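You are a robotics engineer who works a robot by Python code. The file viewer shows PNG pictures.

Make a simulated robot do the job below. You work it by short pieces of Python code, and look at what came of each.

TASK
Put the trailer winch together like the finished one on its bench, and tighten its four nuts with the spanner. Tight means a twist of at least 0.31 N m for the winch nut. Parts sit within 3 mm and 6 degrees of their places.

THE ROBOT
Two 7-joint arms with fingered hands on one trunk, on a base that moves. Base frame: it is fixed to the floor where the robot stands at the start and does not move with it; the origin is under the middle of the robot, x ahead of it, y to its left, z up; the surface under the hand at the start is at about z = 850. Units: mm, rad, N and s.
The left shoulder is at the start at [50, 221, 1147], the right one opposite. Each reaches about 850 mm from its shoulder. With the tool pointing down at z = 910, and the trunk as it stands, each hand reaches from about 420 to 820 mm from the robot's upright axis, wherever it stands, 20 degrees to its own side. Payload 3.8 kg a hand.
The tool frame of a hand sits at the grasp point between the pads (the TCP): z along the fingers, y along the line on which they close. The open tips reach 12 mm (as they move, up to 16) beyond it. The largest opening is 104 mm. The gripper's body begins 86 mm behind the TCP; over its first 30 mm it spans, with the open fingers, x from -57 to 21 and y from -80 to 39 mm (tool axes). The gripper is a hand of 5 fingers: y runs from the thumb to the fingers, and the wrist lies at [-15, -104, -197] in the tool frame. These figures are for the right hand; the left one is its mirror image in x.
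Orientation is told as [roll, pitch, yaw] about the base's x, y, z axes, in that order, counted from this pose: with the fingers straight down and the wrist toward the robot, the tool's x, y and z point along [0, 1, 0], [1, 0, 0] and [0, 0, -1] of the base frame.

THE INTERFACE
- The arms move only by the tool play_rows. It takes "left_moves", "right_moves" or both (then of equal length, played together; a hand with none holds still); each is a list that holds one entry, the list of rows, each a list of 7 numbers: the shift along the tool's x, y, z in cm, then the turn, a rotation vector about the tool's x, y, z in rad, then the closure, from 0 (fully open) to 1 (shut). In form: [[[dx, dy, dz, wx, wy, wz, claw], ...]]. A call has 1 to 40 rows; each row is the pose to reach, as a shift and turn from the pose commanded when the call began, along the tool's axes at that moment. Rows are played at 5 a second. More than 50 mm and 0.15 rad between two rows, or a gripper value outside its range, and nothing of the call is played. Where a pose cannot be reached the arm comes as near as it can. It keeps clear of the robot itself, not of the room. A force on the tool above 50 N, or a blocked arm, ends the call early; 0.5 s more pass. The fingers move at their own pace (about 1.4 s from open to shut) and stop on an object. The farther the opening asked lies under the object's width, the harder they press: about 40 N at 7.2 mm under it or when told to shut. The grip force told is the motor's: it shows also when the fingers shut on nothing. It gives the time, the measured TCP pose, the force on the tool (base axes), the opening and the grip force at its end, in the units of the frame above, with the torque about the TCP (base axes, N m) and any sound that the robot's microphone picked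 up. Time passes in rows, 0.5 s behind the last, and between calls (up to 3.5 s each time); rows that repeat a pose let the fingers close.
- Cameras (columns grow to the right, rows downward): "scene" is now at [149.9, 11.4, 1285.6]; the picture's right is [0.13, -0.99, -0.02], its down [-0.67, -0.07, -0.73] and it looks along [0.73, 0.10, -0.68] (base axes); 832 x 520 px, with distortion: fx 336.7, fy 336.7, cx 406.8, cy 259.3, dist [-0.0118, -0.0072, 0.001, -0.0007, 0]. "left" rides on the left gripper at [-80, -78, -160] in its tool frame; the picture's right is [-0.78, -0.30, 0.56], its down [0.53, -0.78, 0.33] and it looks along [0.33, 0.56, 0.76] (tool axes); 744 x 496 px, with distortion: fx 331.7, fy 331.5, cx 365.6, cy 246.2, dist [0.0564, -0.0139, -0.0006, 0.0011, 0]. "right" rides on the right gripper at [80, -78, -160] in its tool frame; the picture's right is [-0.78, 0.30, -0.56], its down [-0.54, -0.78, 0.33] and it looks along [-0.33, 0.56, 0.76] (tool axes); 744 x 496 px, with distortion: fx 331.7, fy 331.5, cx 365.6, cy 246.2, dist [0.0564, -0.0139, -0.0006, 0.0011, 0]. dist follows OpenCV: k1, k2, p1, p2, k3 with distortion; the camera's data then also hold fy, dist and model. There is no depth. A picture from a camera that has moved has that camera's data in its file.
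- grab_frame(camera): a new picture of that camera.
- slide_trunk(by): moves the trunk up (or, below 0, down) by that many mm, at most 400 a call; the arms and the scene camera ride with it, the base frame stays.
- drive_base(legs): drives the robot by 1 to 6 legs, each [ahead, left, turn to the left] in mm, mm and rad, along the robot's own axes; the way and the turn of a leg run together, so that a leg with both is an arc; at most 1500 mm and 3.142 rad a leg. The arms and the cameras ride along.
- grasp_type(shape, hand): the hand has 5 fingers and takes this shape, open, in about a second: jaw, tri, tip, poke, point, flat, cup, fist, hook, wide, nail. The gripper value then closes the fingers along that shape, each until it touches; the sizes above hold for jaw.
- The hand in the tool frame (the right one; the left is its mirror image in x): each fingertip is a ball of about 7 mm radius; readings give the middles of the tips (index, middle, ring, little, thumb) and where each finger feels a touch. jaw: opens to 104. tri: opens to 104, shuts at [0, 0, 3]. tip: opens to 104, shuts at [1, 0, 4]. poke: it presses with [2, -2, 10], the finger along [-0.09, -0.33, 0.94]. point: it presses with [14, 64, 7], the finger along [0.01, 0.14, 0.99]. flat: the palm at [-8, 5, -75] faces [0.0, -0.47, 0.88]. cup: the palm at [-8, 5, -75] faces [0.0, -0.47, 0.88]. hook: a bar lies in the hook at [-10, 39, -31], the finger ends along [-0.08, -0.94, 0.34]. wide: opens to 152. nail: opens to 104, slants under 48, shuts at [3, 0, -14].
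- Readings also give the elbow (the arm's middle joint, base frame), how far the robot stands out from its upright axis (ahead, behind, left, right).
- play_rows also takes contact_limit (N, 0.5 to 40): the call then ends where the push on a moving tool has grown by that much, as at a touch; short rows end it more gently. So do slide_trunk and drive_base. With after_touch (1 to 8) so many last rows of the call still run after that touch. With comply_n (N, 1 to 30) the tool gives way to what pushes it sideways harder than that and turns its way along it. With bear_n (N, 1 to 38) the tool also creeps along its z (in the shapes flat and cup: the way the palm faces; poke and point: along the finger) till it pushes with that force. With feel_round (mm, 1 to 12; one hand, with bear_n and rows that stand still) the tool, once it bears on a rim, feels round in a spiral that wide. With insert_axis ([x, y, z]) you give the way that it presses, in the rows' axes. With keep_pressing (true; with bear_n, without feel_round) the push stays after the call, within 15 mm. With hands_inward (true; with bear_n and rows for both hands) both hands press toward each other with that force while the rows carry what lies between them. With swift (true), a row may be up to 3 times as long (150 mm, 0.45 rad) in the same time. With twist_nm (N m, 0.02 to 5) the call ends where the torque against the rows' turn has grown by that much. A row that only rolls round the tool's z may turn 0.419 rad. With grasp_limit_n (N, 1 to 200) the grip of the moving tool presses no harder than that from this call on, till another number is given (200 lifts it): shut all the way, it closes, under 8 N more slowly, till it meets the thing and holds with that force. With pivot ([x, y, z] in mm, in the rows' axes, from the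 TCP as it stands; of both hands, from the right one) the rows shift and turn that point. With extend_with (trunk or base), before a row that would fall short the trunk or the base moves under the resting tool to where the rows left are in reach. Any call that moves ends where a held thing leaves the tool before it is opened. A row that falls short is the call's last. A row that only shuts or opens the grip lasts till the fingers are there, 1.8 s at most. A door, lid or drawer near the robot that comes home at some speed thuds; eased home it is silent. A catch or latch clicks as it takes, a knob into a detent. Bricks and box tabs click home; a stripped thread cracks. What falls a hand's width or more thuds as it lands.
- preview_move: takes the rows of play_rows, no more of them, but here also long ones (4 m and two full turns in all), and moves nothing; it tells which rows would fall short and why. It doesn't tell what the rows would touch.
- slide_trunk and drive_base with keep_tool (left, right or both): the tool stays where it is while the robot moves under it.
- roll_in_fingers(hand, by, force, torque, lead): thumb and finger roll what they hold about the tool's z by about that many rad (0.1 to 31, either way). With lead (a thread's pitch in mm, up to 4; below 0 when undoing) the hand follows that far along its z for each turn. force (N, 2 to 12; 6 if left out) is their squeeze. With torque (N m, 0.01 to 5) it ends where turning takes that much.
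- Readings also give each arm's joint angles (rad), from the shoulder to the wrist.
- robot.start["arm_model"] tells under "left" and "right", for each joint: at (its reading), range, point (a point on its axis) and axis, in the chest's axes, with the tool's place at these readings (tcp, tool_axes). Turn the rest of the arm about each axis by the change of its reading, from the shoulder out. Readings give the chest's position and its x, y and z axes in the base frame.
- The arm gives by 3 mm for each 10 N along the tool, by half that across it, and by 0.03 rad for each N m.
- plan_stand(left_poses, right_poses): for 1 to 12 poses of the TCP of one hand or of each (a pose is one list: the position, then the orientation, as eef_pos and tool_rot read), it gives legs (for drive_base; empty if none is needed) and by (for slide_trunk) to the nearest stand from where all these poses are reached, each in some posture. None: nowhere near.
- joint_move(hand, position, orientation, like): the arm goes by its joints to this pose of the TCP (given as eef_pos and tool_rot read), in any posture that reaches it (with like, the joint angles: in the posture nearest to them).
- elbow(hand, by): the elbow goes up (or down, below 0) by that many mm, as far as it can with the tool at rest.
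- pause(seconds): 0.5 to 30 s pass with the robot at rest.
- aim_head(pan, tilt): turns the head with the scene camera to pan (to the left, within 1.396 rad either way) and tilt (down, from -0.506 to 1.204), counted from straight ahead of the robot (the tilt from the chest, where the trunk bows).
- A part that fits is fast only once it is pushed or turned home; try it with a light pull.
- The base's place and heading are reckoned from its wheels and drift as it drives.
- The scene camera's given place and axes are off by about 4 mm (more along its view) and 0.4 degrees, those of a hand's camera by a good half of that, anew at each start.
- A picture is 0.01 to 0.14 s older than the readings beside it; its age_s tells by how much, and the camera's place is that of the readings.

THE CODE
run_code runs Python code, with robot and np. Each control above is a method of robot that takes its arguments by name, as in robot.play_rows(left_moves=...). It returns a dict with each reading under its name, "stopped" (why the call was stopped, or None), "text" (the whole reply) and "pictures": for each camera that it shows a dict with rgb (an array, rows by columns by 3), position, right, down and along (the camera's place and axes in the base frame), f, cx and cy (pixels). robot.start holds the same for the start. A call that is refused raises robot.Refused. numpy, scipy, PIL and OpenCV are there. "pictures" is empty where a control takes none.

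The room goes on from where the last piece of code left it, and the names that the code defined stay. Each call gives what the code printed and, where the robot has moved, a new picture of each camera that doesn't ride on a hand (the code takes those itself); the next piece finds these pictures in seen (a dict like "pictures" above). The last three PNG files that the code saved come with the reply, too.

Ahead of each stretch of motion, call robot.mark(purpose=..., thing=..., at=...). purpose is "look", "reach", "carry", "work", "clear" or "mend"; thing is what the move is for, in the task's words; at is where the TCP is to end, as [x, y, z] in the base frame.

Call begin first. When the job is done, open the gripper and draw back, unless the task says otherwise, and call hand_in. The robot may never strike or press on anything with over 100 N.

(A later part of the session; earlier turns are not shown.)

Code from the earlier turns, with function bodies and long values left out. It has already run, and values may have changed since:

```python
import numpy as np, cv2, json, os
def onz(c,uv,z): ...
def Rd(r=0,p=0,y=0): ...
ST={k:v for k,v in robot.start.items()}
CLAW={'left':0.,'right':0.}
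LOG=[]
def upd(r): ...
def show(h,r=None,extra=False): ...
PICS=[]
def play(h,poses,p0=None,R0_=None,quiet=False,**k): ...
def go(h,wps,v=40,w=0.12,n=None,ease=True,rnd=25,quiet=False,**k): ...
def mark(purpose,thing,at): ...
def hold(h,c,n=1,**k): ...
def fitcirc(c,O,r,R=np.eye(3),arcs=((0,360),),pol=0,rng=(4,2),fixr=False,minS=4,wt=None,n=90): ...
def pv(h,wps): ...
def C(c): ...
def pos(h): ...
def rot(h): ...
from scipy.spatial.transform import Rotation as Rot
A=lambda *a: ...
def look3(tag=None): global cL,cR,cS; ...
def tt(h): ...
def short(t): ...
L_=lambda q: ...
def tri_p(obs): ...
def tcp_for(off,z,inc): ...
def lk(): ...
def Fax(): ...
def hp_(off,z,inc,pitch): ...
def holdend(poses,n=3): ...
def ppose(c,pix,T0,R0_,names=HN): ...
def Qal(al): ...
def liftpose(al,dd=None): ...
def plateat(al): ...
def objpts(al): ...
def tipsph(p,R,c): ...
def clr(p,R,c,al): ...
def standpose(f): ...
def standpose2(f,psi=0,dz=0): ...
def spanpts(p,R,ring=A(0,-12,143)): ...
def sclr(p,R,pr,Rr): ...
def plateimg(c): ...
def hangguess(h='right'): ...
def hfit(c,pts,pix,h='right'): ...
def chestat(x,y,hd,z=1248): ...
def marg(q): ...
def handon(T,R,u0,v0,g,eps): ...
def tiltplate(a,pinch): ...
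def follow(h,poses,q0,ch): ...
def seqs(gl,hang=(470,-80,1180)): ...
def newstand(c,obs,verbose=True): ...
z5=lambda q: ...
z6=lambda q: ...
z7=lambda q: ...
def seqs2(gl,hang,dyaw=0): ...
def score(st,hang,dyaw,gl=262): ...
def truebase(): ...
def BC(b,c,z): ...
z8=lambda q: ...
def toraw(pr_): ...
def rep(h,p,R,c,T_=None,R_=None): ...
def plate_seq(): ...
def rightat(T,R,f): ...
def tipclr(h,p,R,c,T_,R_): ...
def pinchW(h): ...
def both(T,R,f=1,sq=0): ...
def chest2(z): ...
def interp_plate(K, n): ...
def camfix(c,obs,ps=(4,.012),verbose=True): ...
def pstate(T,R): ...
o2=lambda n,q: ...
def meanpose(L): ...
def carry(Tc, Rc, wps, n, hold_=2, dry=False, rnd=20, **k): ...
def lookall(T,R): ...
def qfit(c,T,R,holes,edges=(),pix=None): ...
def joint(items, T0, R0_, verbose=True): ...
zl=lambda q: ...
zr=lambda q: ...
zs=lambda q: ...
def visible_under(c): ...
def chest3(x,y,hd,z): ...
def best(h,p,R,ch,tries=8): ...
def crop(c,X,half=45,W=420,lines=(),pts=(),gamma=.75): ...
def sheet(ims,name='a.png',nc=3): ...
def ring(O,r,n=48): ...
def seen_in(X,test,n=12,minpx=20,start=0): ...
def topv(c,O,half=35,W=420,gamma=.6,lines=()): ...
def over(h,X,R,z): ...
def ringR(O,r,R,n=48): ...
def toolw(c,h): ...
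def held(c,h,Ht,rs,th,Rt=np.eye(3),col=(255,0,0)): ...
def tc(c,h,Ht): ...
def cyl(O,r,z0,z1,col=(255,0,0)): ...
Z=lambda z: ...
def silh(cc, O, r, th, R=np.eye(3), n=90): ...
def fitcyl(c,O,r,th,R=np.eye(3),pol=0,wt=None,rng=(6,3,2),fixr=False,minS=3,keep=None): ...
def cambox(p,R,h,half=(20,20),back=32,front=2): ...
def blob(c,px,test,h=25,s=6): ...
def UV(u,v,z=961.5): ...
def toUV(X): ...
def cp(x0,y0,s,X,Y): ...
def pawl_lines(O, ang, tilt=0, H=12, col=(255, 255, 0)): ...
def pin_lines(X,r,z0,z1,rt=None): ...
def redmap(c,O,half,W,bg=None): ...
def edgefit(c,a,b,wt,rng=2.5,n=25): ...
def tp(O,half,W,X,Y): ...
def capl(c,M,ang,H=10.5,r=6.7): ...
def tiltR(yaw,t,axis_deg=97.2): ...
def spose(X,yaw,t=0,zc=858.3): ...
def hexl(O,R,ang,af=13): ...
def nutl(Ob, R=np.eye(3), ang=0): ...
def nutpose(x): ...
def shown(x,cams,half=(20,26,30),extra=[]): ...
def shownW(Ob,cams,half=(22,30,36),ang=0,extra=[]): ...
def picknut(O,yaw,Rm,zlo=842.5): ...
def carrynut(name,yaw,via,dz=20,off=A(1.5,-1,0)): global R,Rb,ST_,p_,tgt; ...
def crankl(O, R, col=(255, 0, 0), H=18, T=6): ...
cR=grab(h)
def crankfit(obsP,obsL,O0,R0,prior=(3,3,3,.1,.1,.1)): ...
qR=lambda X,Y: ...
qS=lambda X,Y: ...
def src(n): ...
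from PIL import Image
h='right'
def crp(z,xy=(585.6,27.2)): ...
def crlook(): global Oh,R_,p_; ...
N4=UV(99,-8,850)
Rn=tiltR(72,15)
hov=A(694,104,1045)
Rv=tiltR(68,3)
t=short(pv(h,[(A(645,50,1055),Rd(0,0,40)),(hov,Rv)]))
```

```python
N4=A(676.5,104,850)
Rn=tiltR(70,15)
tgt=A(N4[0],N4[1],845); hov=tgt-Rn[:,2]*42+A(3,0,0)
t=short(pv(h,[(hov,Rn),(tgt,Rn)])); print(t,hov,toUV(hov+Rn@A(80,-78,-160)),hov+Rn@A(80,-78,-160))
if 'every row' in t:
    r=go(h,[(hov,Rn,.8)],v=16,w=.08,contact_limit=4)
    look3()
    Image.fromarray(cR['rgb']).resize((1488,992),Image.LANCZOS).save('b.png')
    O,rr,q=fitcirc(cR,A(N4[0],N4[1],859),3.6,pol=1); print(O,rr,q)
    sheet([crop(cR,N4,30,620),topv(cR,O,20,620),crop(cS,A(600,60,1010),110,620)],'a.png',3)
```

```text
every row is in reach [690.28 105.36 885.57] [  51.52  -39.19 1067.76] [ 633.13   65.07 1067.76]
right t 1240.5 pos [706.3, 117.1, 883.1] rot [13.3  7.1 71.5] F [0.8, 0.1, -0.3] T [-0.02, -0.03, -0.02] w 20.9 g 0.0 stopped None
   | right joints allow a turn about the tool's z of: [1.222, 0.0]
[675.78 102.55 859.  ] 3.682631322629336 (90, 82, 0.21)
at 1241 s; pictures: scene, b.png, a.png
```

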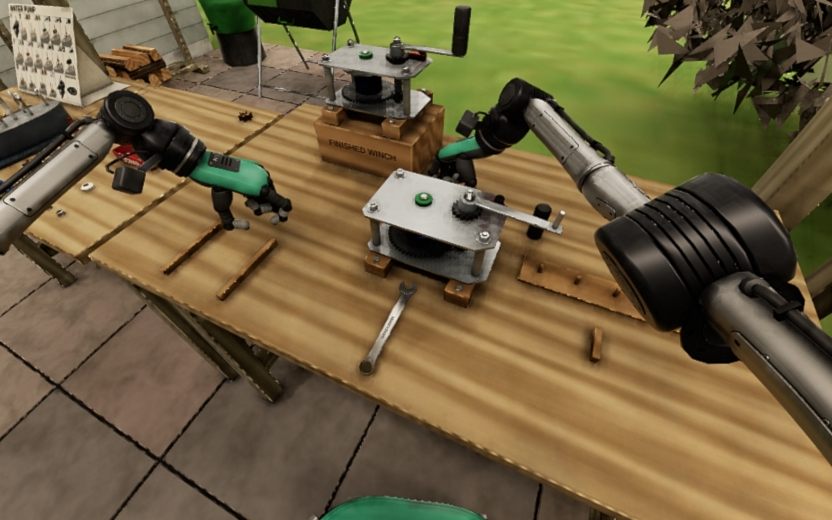

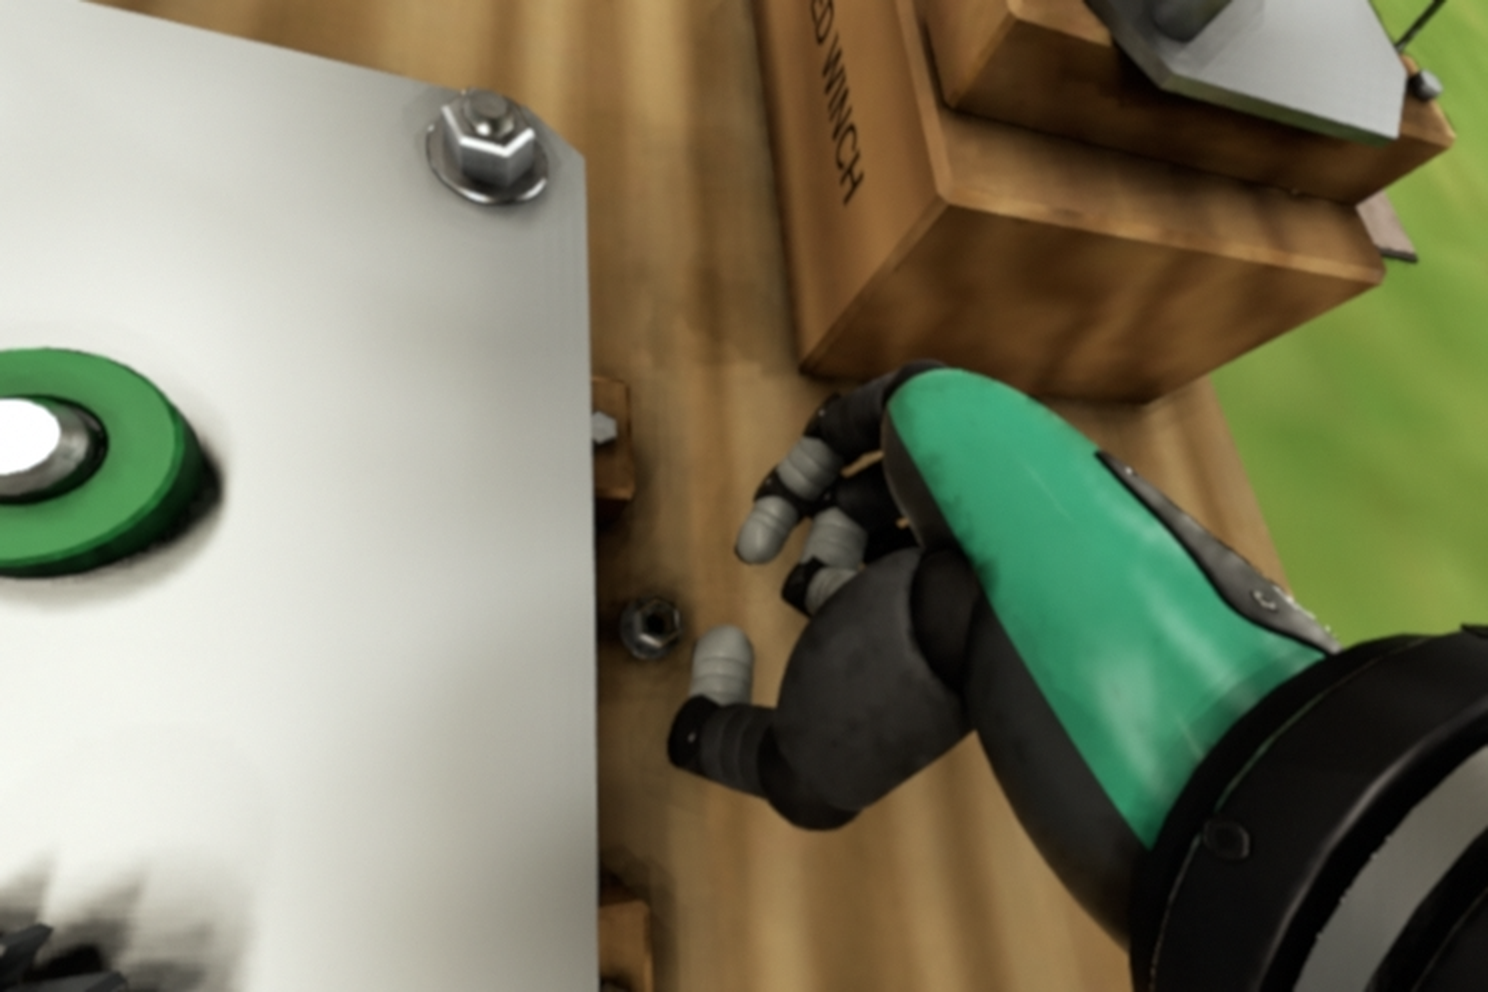

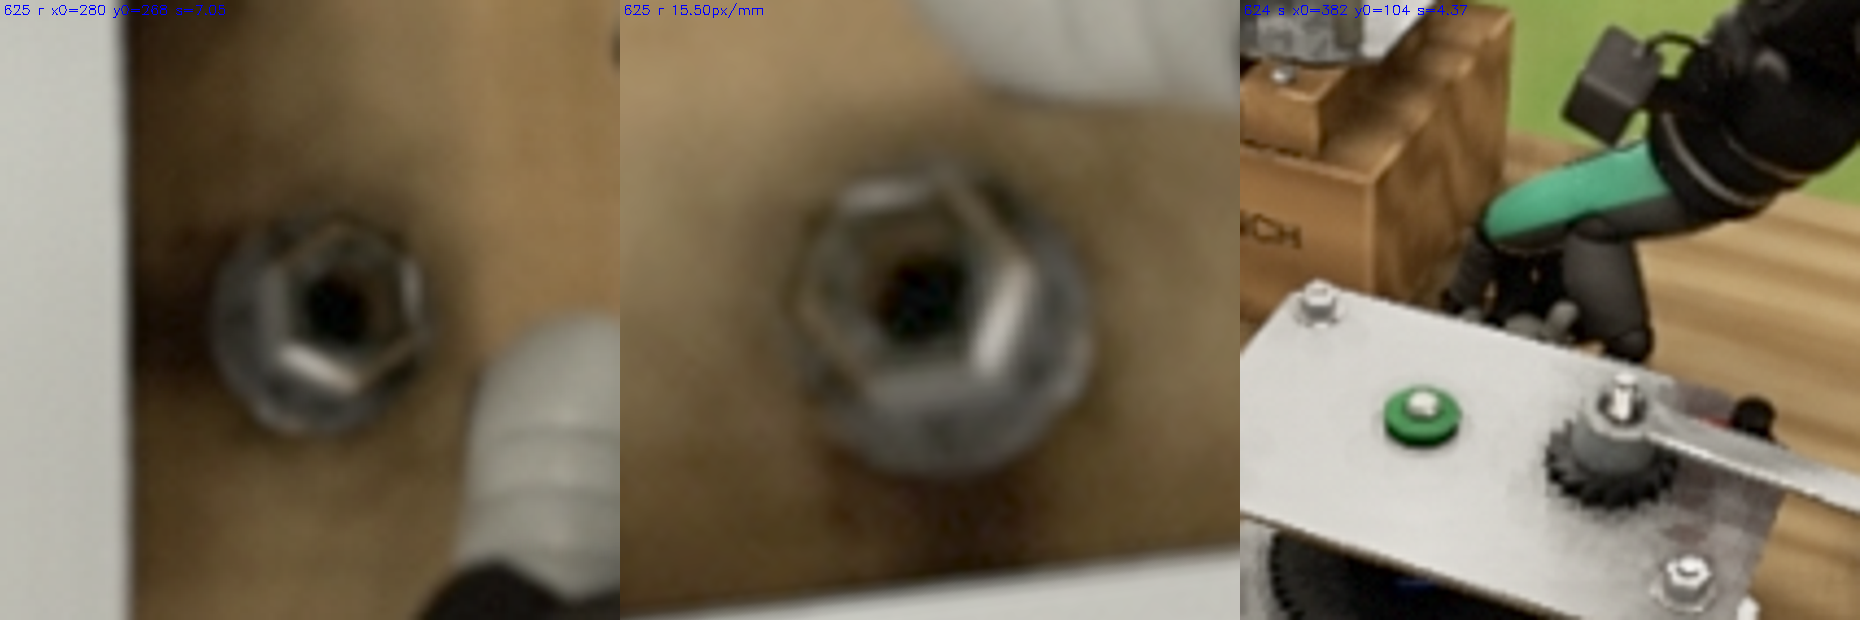

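```python
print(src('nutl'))
N4=A(676.9,103.4,850)
sheet([crop(cR,N4,18,620,lines=nutl(N4,ang=69)),crop(cR,N4,18,620)],'a.png',2)
for tl in (12,14,16):
    Rn=tiltR(69,tl,69)
    tgt=N4+A(0,0,8.6)-Rn@A(4.2,-1.3,-14)
    cam=tgt+Rn@A(80,-78,-160)
    print(tl,tgt,toUV(cam),cam[2],short(pv(h,[(tgt-Rn[:,2]*15,Rn),(tgt,Rn)])))
    for nm,X in (('thumb joint',A(12,-45,-15)),('thumb base',A(20,-50,-70)),('body',A(24,-68,-110)),('body2',A(24,-80,-129)),('idx',A(22,40,-60)),('idx2',A(12,35,-10))):
        Y=tgt+Rn@X; print('  ',nm,toUV(Y),Y[2])
```

```text
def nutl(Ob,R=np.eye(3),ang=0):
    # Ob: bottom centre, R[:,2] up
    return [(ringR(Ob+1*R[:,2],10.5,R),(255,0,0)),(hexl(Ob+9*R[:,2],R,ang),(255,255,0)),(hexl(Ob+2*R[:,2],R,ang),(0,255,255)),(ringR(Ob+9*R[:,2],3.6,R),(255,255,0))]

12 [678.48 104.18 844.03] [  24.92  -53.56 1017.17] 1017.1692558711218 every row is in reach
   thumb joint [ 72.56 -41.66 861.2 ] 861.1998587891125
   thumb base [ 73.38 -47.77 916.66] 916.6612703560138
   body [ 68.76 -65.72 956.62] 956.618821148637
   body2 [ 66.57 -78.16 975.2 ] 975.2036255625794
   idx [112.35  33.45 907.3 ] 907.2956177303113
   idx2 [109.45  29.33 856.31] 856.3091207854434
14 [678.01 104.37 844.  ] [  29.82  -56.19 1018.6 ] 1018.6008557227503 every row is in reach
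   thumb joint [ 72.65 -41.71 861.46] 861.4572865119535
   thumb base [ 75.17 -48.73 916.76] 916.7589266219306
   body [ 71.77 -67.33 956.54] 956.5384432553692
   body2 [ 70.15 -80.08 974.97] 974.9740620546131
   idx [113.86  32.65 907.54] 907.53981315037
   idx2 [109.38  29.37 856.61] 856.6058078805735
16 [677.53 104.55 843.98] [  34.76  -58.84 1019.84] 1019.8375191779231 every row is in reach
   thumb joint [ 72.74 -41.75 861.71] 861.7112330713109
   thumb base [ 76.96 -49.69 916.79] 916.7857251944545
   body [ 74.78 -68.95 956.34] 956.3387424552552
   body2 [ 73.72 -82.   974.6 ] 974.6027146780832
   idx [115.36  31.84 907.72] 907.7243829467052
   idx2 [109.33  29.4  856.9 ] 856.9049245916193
at 1241 s; pictures: scene, a.png
```

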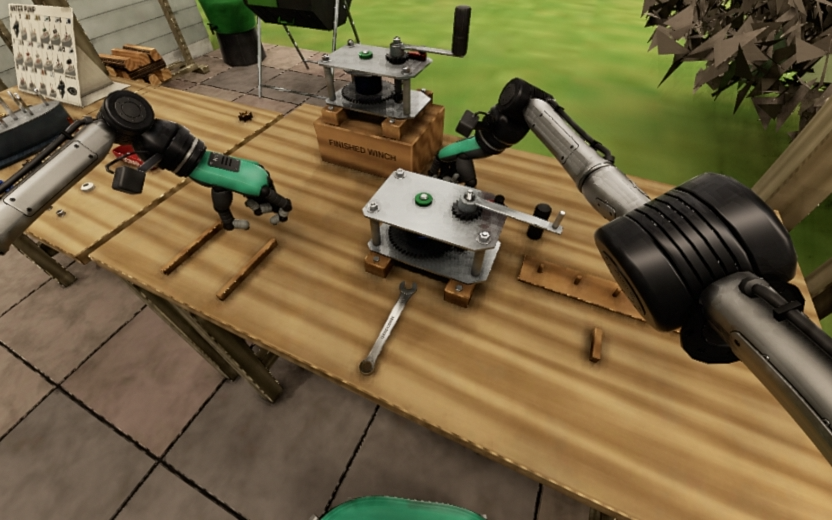

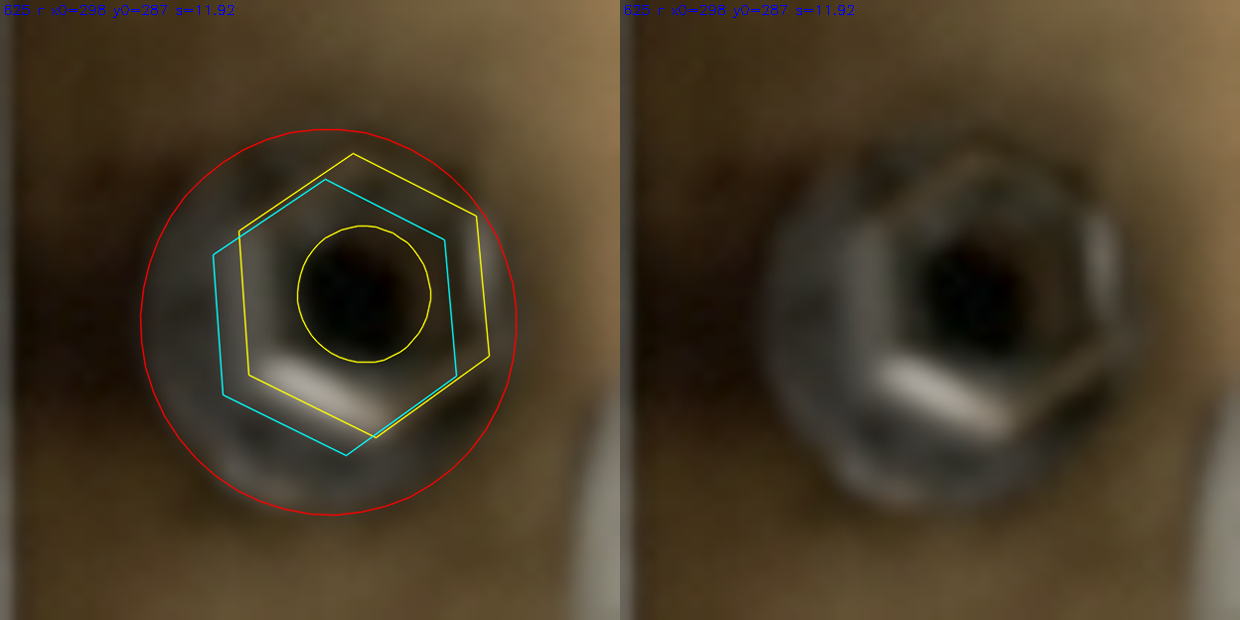

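```python
print(ST['right_fingertips'])
N4=A(677.2,103.6,850)
Rn=tiltR(69,16,69)
tgt=N4+A(0,0,8.9)-Rn@A(4.2,-1.3,-14)
r=go(h,[(tgt+A(3,0,14),Rn,.8),(tgt+A(0.5,0,8),Rn,.8)],v=8,w=.05,contact_limit=3)
e=pos(h)-tgt; print(e, np.degrees(Rot.from_matrix(rot(h)@Rn.T).as_rotvec()))
look3()
Image.fromarray(cR['rgb']).resize((1488,992),Image.LANCZOS).save('b.png')
sheet([crop(cR,N4,30,620,lines=nutl(N4,ang=69)),crop(cS,A(600,60,1000),80,620)],'a.png',3)
```

```text
[[2.8, 18.3, -14.3], [-9.6, -4.4, -46.7], [-25.1, -6.7, -54.8], [-36.1, -8.7, -62.6], [1.5, -18.0, -14.8]]
right t 1242.5 pos [691.3, 116.1, 851.8] rot [15.9 -0.1 70. ] F [0.8, -1.0, 0.3] T [0.01, 0.01, 0.02] w 20.9 g 0.0 stopped None
   | right joints allow a turn about the tool's z of: [1.571, -0.175]
[-0.72 -0.93  7.52] [ 0.06 -0.16  0.14]
at 1243 s; pictures: scene, b.png, a.png
```

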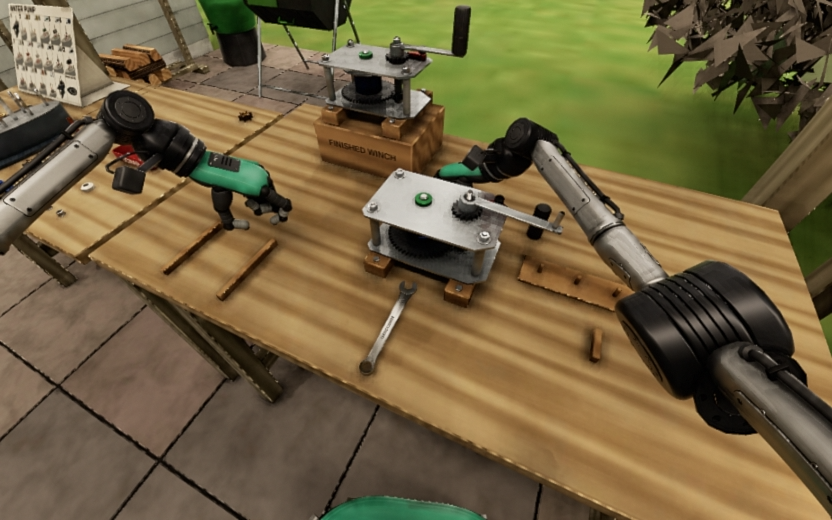

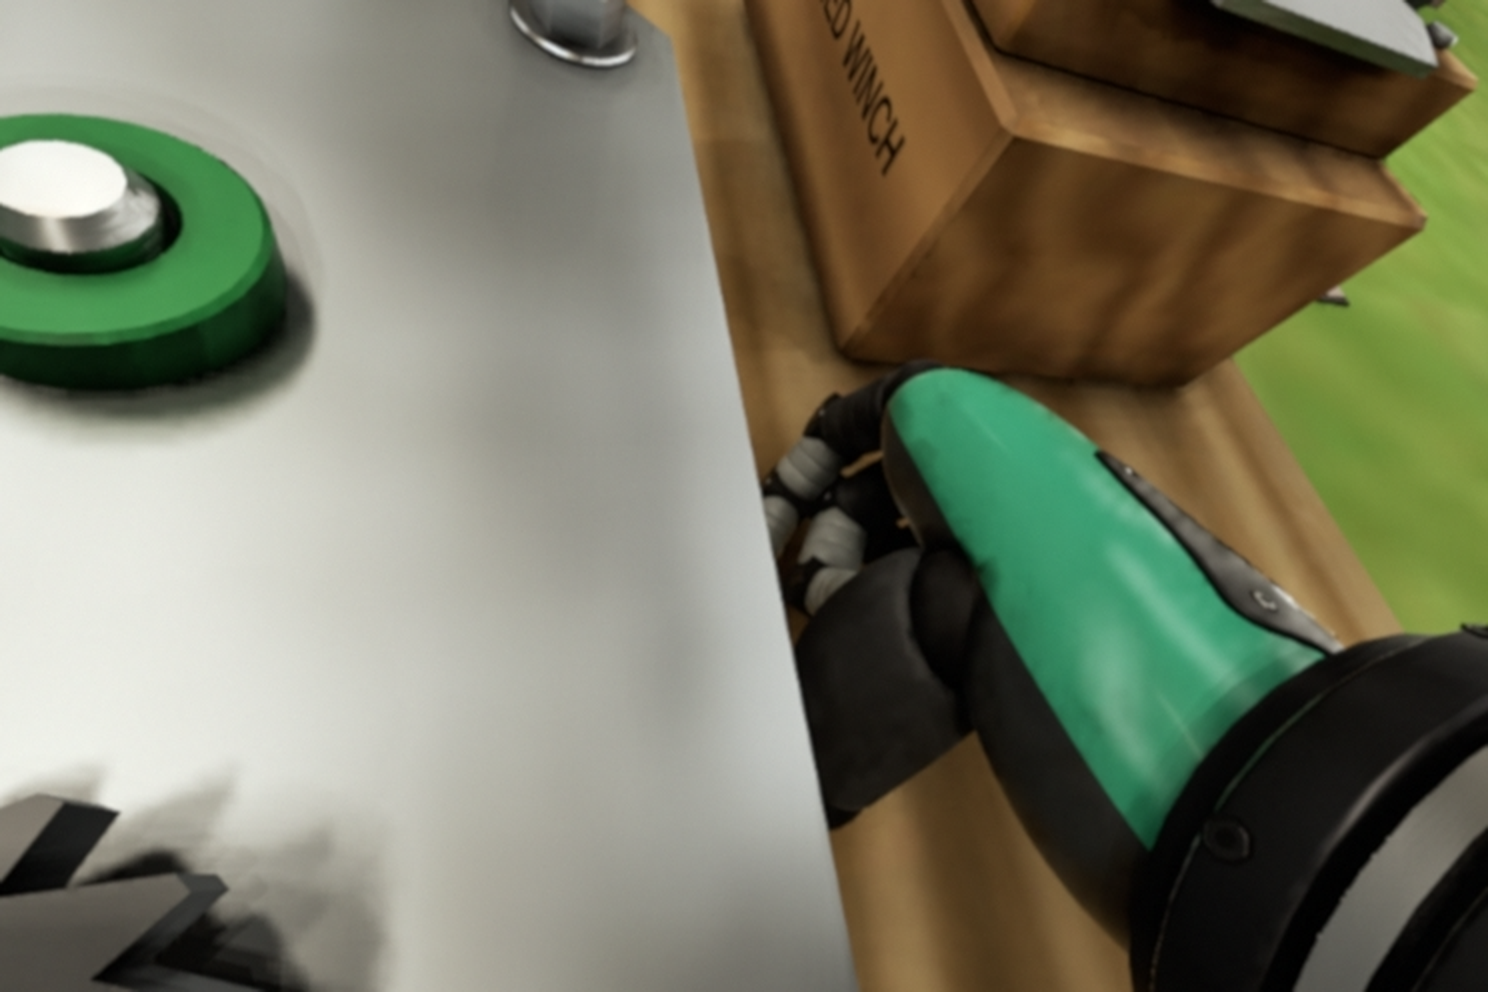

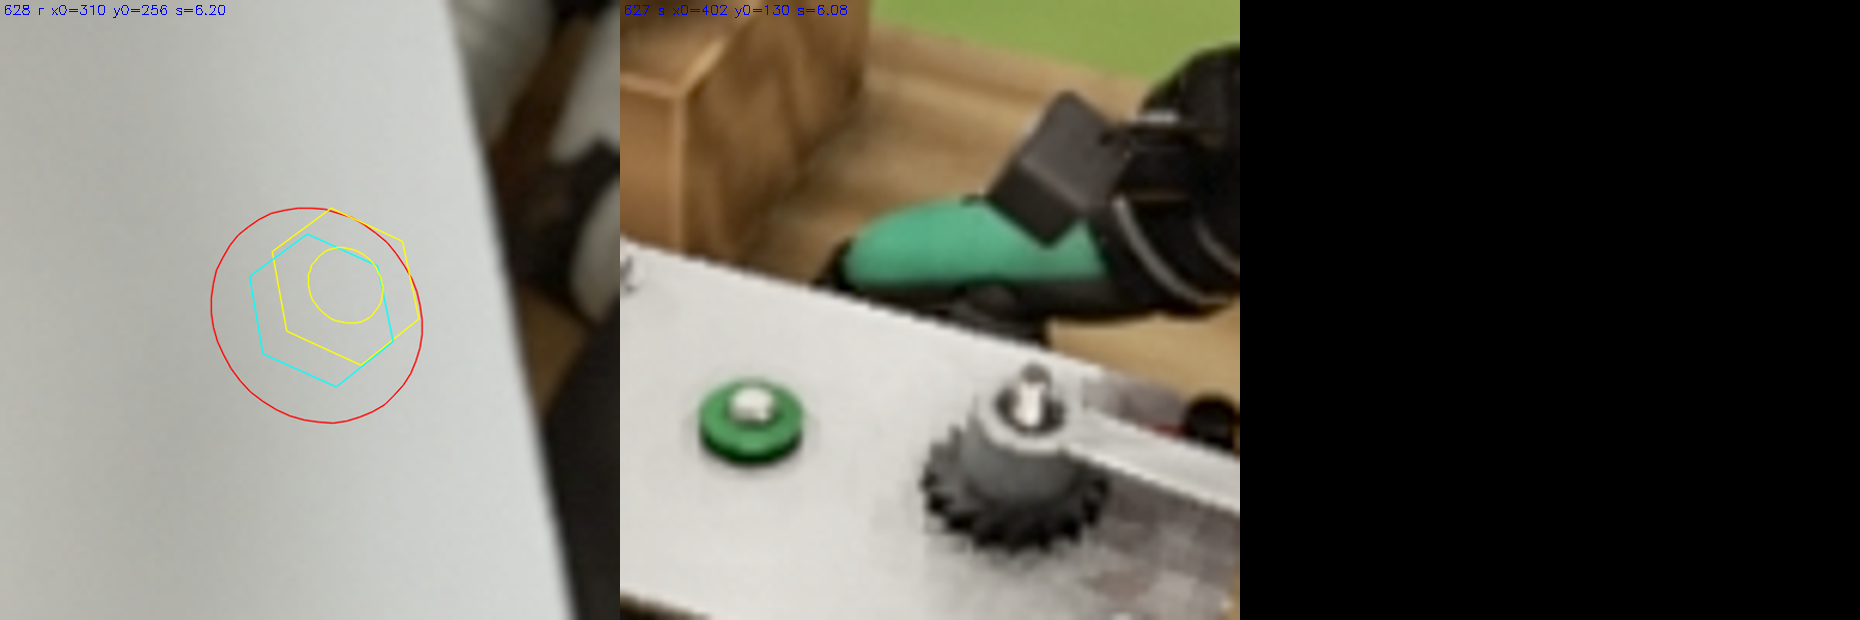

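```python
r=go(h,[(tgt+A(0.2,0.2,3),Rn,.81),(tgt+A(0.2,0.2,0),Rn,.82)],v=3,ease=False,contact_limit=2.5)
e=pos(h)-tgt; print(e)
if np.abs(e[:2]).max()<1.2 and abs(e[2])<1.3:
    r=hold(h,1,7,grasp_limit_n=5); print(tt(h),ST['right_fingertips'])
```

```text
right t 1243.5 pos [691.8, 118.0, 844.8] rot [15.9 -0.1 70. ] F [0.1, 0.0, 0.3] T [-0.01, -0.01, 0.0] w 20.0 g 0.1 stopped None
   | right joints allow a turn about the tool's z of: [1.571, -0.175]
[-0.19  0.96  0.52]
right t 1245.5 pos [691.7, 118.3, 845.2] rot [15.9  0.  70. ] F [0.0, -0.2, 0.6] T [-0.02, -0.01, 0.0] w 10.4 g 2.7 stopped None
   | left_mean force: [0.13, 0.1, 0.06]
   | right_mean force: [-0.02, -0.07, 0.63]
   | right_touch: [[4.8, 6.4, -13.1], -, -, -, [3.6, -8.5, -12.2]]
   | right joints allow a turn about the tool's z of: [1.571, -0.175]
[4.8, 6.4, -13.1] None [3.6, -8.5, -12.2] [[3.2, 12.3, -14.3], [-7.7, -3.6, -53.1], [-25.1, -7.5, -60.7], [-36.7, -6.9, -66.8], [1.7, -13.9, -15.5]]
at 1246 s; pictures: scene
```

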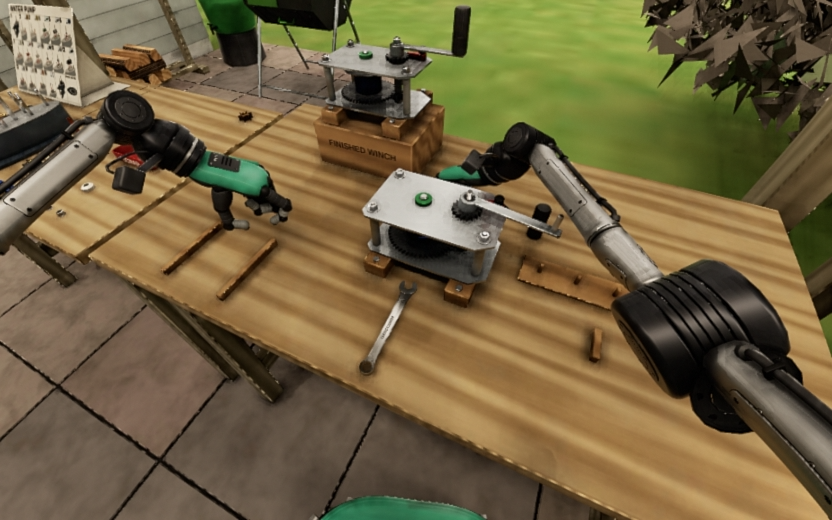

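```python
p=pos(h); R=rot(h)
mark('carry','nut',A(586,27,1000))
rows=[(p,R,1)]+[(p-R[:,2]*d+A(d*.12,0,0),R,1) for d in (2,6,13,21,30,40,48)]
r=play(h,rows); print(tt(h),ST['right_fingertips'])
look3(); p_,R_=toolw(cR,h)
Ob=p_+R_@A(4.2,-1.3,-14)-A(0,0,9.3); print(Ob)
sheet([crop(cR,Ob,25,620,lines=nutl(Ob,ang=69)),crop(cR,Ob,25,620),crop(cR,N4,40,620)],'a.png',3)
```

```text
right t 1246.8 pos [694.2, 117.5, 850.2] rot [15.9  0.  70. ] F [0.8, -0.2, -0.1] T [-0.03, -0.01, 0.02] w 0.1 g 0.1 stopped stopped in row 5 (right hand): the held thing left the tool; the commanded pose is now the measured one
   | right joints allow a turn about the tool's z of: [1.571, -0.175]
   | stopped in row 5 (right hand): the held thing left the tool; the commanded pose is now the measured one
[4.8, 6.4, -13.1] None [3.6, -8.5, -12.2] [[5.0, 5.7, -12.9], [-7.6, -4.1, -47.2], [-25.0, -8.3, -55.3], [-35.4, -8.4, -61.8], [2.6, -9.2, -15.2]]
[679.38 104.03 855.51]
at 1247 s; pictures: scene, a.png
```

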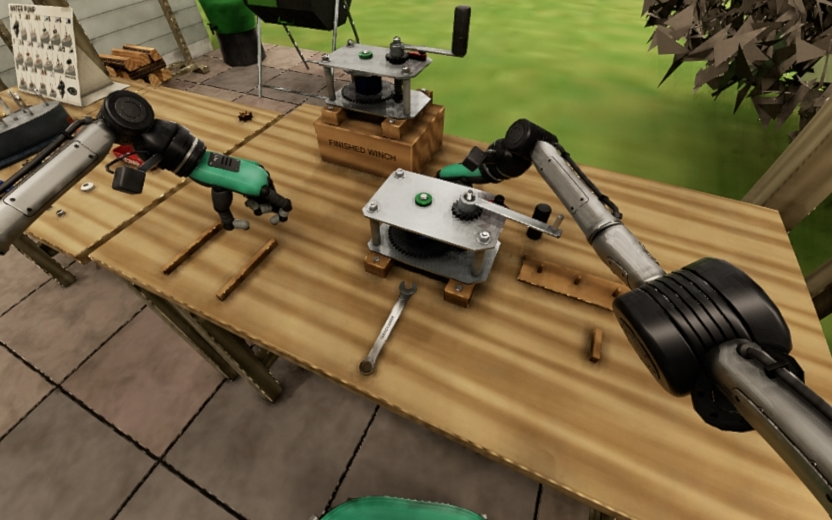

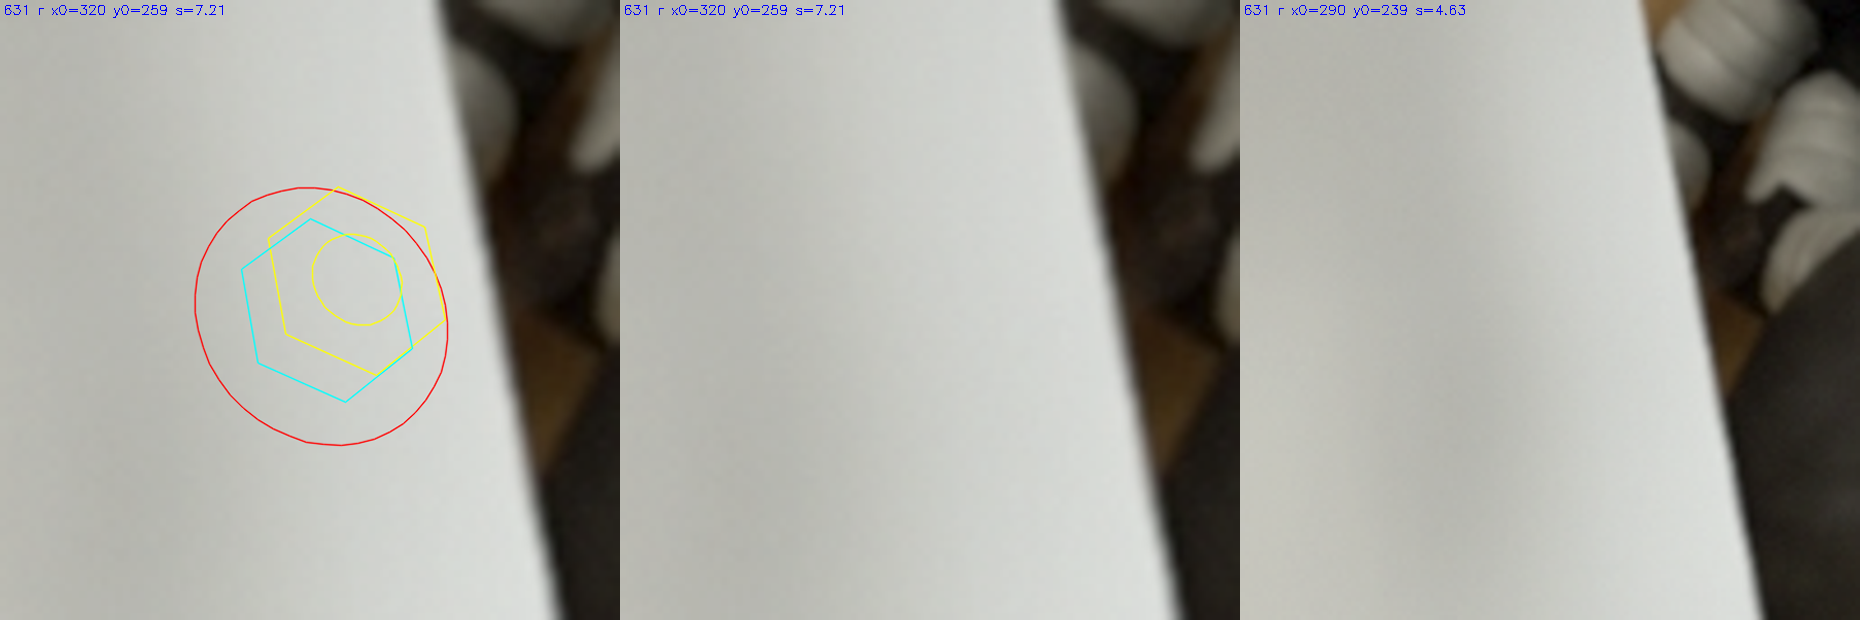

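```python
p=pos(h); R=rot(h)
hov=tgt-Rn[:,2]*38+A(8,1,0)
mark('mend','nut',hov)
r=go(h,[(p-R[:,2]*12+A(1,0,0),Rn,.95),(hov,Rn,.8)],v=12)
look3()
O,rr,q=fitcirc(cR,A(N4[0],N4[1],859),3.6,pol=1); print(O,rr,q)
sheet([crop(cR,N4,30,620,lines=nutl(N4,ang=69)),crop(cR,N4,30,620),topv(cR,A(N4[0],N4[1],859),20,620)],'a.png',3)
```

```text
right t 1248.2 pos [709.4, 115.2, 880.1] rot [15.9  0.  70. ] F [0.7, 0.1, -0.1] T [0.02, -0.02, 0.01] w 21.0 g 0.0 stopped None
   | right joints allow a turn about the tool's z of: [1.396, -0.175]
[689.16 108.03 859.  ] 15.792524028679962 (4, 4, 0.1)
at 1248 s; pictures: scene, a.png
```

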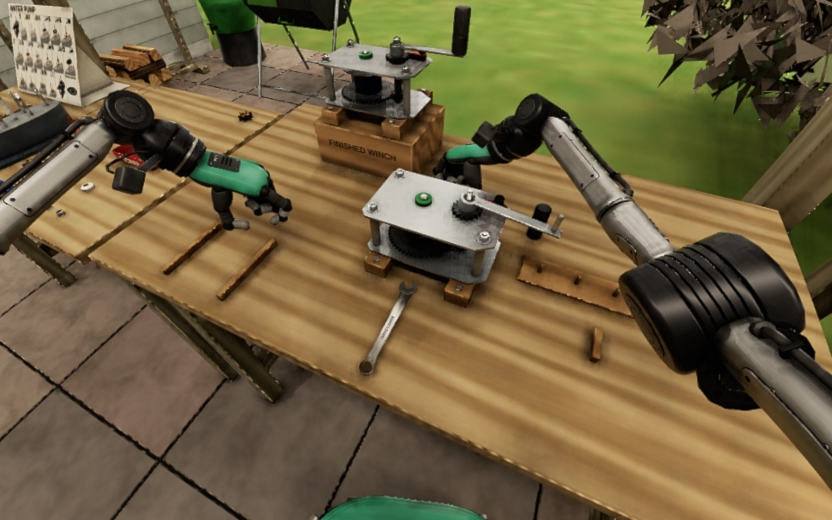

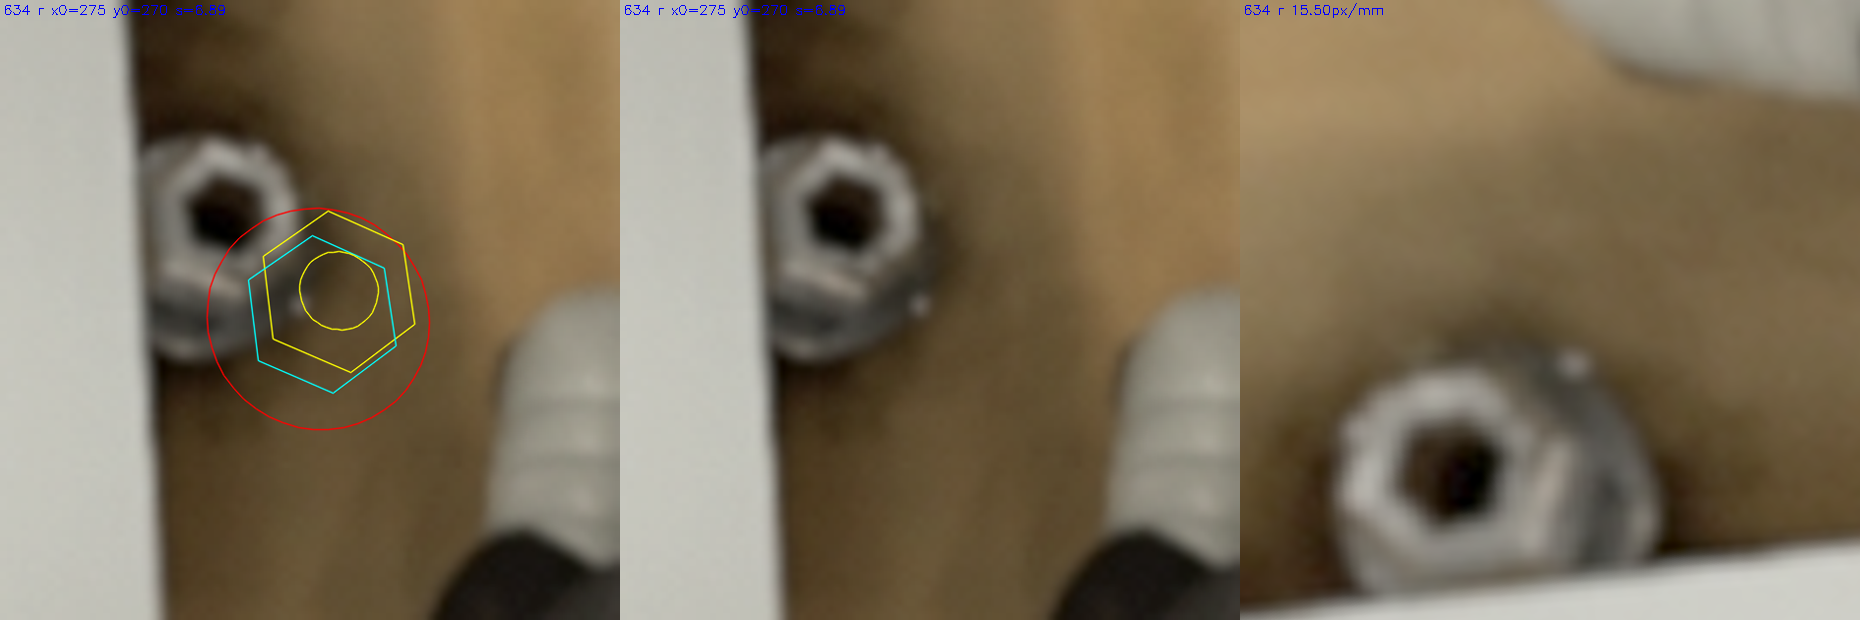

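```python
print(type(LOG),len(LOG),type(LOG[-1]))
def gl(r,k): 
    try: return r.get(k)
    except: return None
for r in LOG:
    t=gl(r,'time')
    if t and t>900 and gl(r,'right_shape') and 'nail' in str(gl(r,'right_shape')) and gl(r,'right_touch') and gl(r,'right_eef_pos')[2]<900:
        ft=r['right_fingertips']; tc=r['right_touch']
        print(t,r['right_eef_pos'][2],r['right_gripper_width'],r['right_gripper_force'],tc[0],tc[4],ft[0],ft[4])
N4=A(666.3,109.8,850)
sheet([crop(cR,N4,18,620,lines=nutl(N4,ang=74)),crop(cR,N4,18,620)],'a.png',2); print(toUV(N4))
```

```text
<class 'list'> 409 <class 'dict'>
927.9 849.8 8.7 7.6 [3.5, 6.1, -8.5] [4.5, -9.7, -7.8] [3.6, 11.6, -13.2] [3.1, -14.1, -15.1]
930.7 845.4 14.0 0.0 [-0.3, 33.3, -13.7] None [3.0, 13.6, -13.5] [2.4, -15.8, -14.1]
932.2 845.1 10.8 2.7 [1.3, 6.3, -11.7] [4.0, -6.6, -14.4] [3.0, 11.7, -14.4] [3.0, -13.0, -15.1]
932.9 845.1 10.7 3.8 [2.0, 6.9, -13.1] [4.2, -6.9, -13.8] [3.0, 11.7, -14.4] [3.0, -13.0, -15.1]
1061.8 851.7 14.8 0.0 None [1.3, -8.8, -7.9] [3.4, 15.6, -13.8] [2.7, -15.2, -14.5]
1068.6 844.9 9.9 5.2 [3.9, 7.6, -11.7] [0.7, -7.8, -13.2] [4.0, 10.4, -12.4] [2.5, -14.2, -14.4]
1140.0 844.5 10.5 5.5 [5.5, 6.7, -11.6] [4.1, -8.5, -13.5] [4.1, 11.4, -13.6] [3.5, -13.8, -15.5]
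1245.5 845.2 10.4 2.7 [4.8, 6.4, -13.1] [3.6, -8.5, -12.2] [3.2, 12.3, -14.3] [1.7, -13.9, -15.5]
[ 90.04   1.02 850.  ]
at 1248 s; pictures: a.png
```

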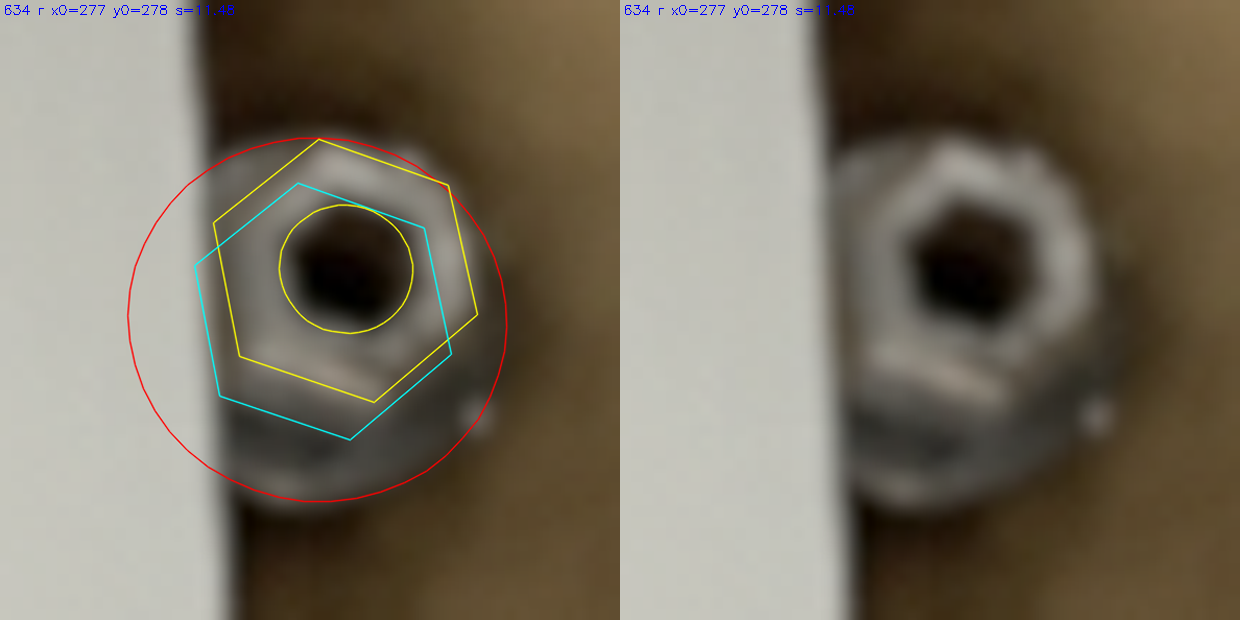

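```python
for r in LOG:
    t=gl(r,'time')
    if t and (912<t<940 or 1058<t<1078 or 1134<t<1148):
        ft=r['right_fingertips']; tc=gl(r,'right_touch') or [None]*5
        print(t,r['right_eef_pos'],r['right_wrist_force'][2],'w',r['right_gripper_width'],'g',r['right_gripper_force'],tc[0],tc[4],ft[0],ft[4],str(r['stopped'])[:50])
foot=[UV(95,32,880),UV(95,66,880),UV(60,66,880),UV(60,32,880),UV(95,32,880)]
L=[(np.array(foot),(255,0,0)),(np.array([UV(95,32,880),UV(95,32,850)]),(255,0,0)),(np.array([UV(66,-100,961.5),UV(66,60,961.5)]),(0,255,0))]
sheet([crop(cR,UV(90,20,865),60,900,lines=L)],'a.png',1)
print(type(PICS), len(PICS))
```

```text
913.0 [618.7, -200.7, 879.1] 0.0 w 24.6 g 0.1 None None [1.2, 19.1, -14.2] [2.9, -20.3, -14.7] stopped in row 22 (left hand): the force on the to
915.7 [618.5, -200.6, 879.1] 0.0 w 24.6 g 0.0 None None [1.2, 19.1, -14.2] [2.9, -20.3, -14.7] None
919.0 [618.6, -200.7, 879.1] 0.0 w 24.6 g 0.0 None None [1.2, 19.1, -14.2] [2.9, -20.3, -14.7] None
923.2 [618.7, -200.7, 879.1] -0.7 w 24.6 g 0.0 None None [1.2, 19.1, -14.2] [2.9, -20.3, -14.7] None
924.9 [618.2, -201.9, 859.4] 0.2 w 15.4 g 0.2 None None [3.5, 13.7, -13.8] [3.0, -15.8, -16.1] None
926.2 [618.6, -200.5, 849.7] 0.6 w 14.8 g 0.1 None None [2.9, 14.6, -13.2] [2.7, -16.7, -15.5] stopped in row 4 (right hand): the force on the to
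927.9 [618.4, -200.5, 849.8] -0.8 w 8.7 g 7.6 [3.5, 6.1, -8.5] [4.5, -9.7, -7.8] [3.6, 11.6, -13.2] [3.1, -14.1, -15.1] None
929.7 [615.1, -200.3, 851.1] 0.0 w 14.0 g 0.0 None None [3.5, 14.5, -12.9] [2.4, -15.8, -14.1] None
930.7 [613.9, -200.1, 845.4] 0.8 w 14.0 g 0.0 [-0.3, 33.3, -13.7] None [3.0, 13.6, -13.5] [2.4, -15.8, -14.1] None
932.2 [613.9, -200.2, 845.1] 1.0 w 10.8 g 2.7 [1.3, 6.3, -11.7] [4.0, -6.6, -14.4] [3.0, 11.7, -14.4] [3.0, -13.0, -15.1] None
932.9 [613.9, -200.1, 845.1] 1.0 w 10.7 g 3.8 [2.0, 6.9, -13.1] [4.2, -6.9, -13.8] [3.0, 11.7, -14.4] [3.0, -13.0, -15.1] None
937.6 [632.5, 175.6, 994.6] -0.7 w 8.2 g 3.1 [2.1, 5.8, -6.8] [0.7, -7.5, -8.5] [2.8, 10.9, -13.4] [2.6, -11.8, -15.6] None
939.9 [633.7, 176.0, 970.8] 0.0 w 8.5 g 3.0 [2.2, 6.4, -8.1] [1.2, -7.0, -8.1] [2.8, 10.9, -13.4] [2.1, -11.9, -15.2] None
1058.6 [536.9, -347.4, 879.0] -0.6 w 22.6 g 0.0 None None [3.5, 18.7, -13.3] [2.9, -20.5, -14.6] None
1060.5 [534.4, -344.4, 856.0] 1.1 w 14.9 g 0.1 None None [2.7, 14.2, -14.3] [1.8, -14.4, -16.7] None
1061.8 [538.4, -340.9, 851.7] 1.7 w 14.8 g 0.0 None [1.3, -8.8, -7.9] [3.4, 15.6, -13.8] [2.7, -15.2, -14.5] stopped in row 4 (right hand): the force on the to
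1064.0 [538.4, -342.8, 851.2] 0.5 w 0.7 g 4.8 None None [4.4, 7.2, -15.1] [3.2, -5.3, -15.7] stopped in row 7 (right hand): the held thing left
1065.4 [537.3, -347.7, 853.0] 0.1 w 17.3 g 0.1 None None [3.6, 16.3, -13.5] [2.6, -17.0, -15.4] None
1066.7 [537.1, -347.4, 844.5] -0.4 w 17.7 g 0.0 None None [3.6, 16.3, -13.5] [2.6, -17.0, -15.4] None
1068.6 [537.3, -347.2, 844.9] 0.7 w 9.9 g 5.2 [3.9, 7.6, -11.7] [0.7, -7.8, -13.2] [4.0, 10.4, -12.4] [2.5, -14.2, -14.4] None
1073.6 [535.5, 163.0, 994.0] -0.2 w 10.2 g 5.0 [3.5, 6.1, -11.9] [0.7, -8.0, -12.1] [2.2, 11.3, -14.5] [2.5, -14.2, -14.4] None
1076.0 [537.8, 165.9, 966.9] -0.8 w 10.2 g 5.1 [4.3, 6.4, -14.3] [0.6, -8.2, -12.8] [4.2, 10.8, -14.3] [2.5, -14.2, -14.4] stopped in row 8 (right hand): the force on the to
1135.4 [458.8, -460.9, 877.0] 0.1 w 21.6 g 0.1 None None [3.5, 18.1, -13.2] [2.1, -18.2, -14.0] None
1137.5 [455.2, -457.5, 844.6] -0.3 w 20.7 g 0.1 None None [3.5, 18.1, -13.2] [2.1, -18.2, -14.0] None
1140.0 [456.7, -459.8, 844.5] 2.6 w 10.5 g 5.5 [5.5, 6.7, -11.6] [4.1, -8.5, -13.5] [4.1, 11.4, -13.6] [3.5, -13.8, -15.5] None
1144.6 [569.6, -10.6, 994.3] 0.2 w 9.2 g 4.9 [2.9, 6.3, -12.5] [2.9, -9.3, -13.1] [4.3, 11.2, -12.9] [1.6, -13.9, -15.0] None
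1146.8 [565.7, -11.3, 983.2] -0.3 w 7.2 g 5.1 [2.8, 4.2, -8.0] [2.3, -8.3, -6.8] [4.1, 9.6, -12.8] [3.5, -13.2, -14.8] None
<class 'list'> 636
at 1248 s; pictures: a.png
```

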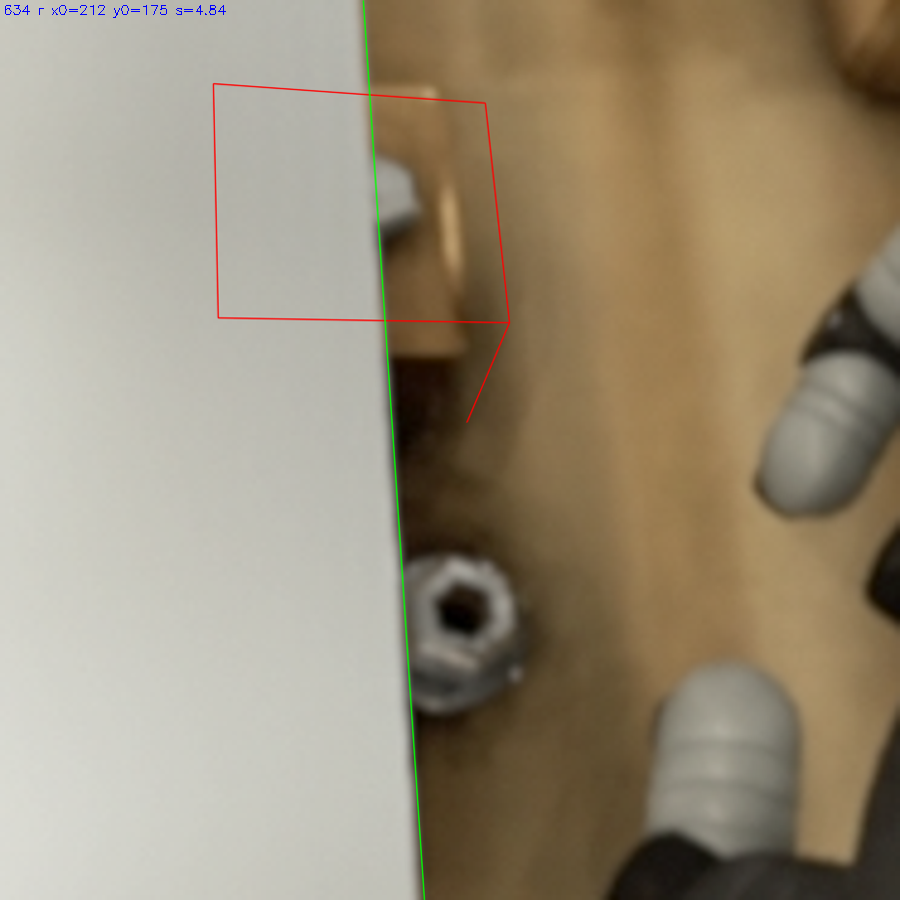

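```python
c628=[c for c in PICS if c.get('id')==628][0]
Xb=onz(C(c628),(424,178),850); print('box corner',Xb,toUV(Xb))
N4=A(666.7,109.8,850)
Rn=tiltR(76,18,76)
tgt=N4+A(0,0,7.6)-Rn@A(2.6,-1.3,-14.3)
Rv=Rd(0,0,69); N5=UV(148,-14,850); t5=N5+A(0,0,8.0)-Rv@A(2.6,-1.3,-14.3)
t=short(pv(h,[(tgt+A(5,0,20),Rn),(tgt,Rn),(t5,Rv)])); print(t,tgt,t5,toUV(tgt+Rn@A(80,-78,-160)))
if 'every row' in t:
    mark('reach','nut',tgt)
    r=go(h,[(tgt+A(6,0,22),Rn,.8),(tgt+A(0.8,0,9),Rn,.8)],v=8,w=.05,contact_limit=2.5)
    e=pos(h)-tgt; print(e, np.degrees(Rot.from_matrix(rot(h)@Rn.T).as_rotvec()))
```

```text
box corner [734.43 213.81 850.  ] [170.67  95.67 850.  ]
every row is in reach [665.13 111.53 843.2 ] [728.58 102.44 843.7 ] [  36.05  -60.2  1020.09]
right t 1250.5 pos [680.2, 122.6, 852.5] rot [17.6 -0.1 76.4] F [-0.1, -0.2, 0.1] T [-0.01, 0.02, 0.02] w 20.4 g 0.0 stopped None
   | right joints allow a turn about the tool's z of: [1.571, 0.0]
[ 0.98 -1.06  9.3 ] [-0.03 -0.36 -0.38]
at 1250 s; pictures: scene
```

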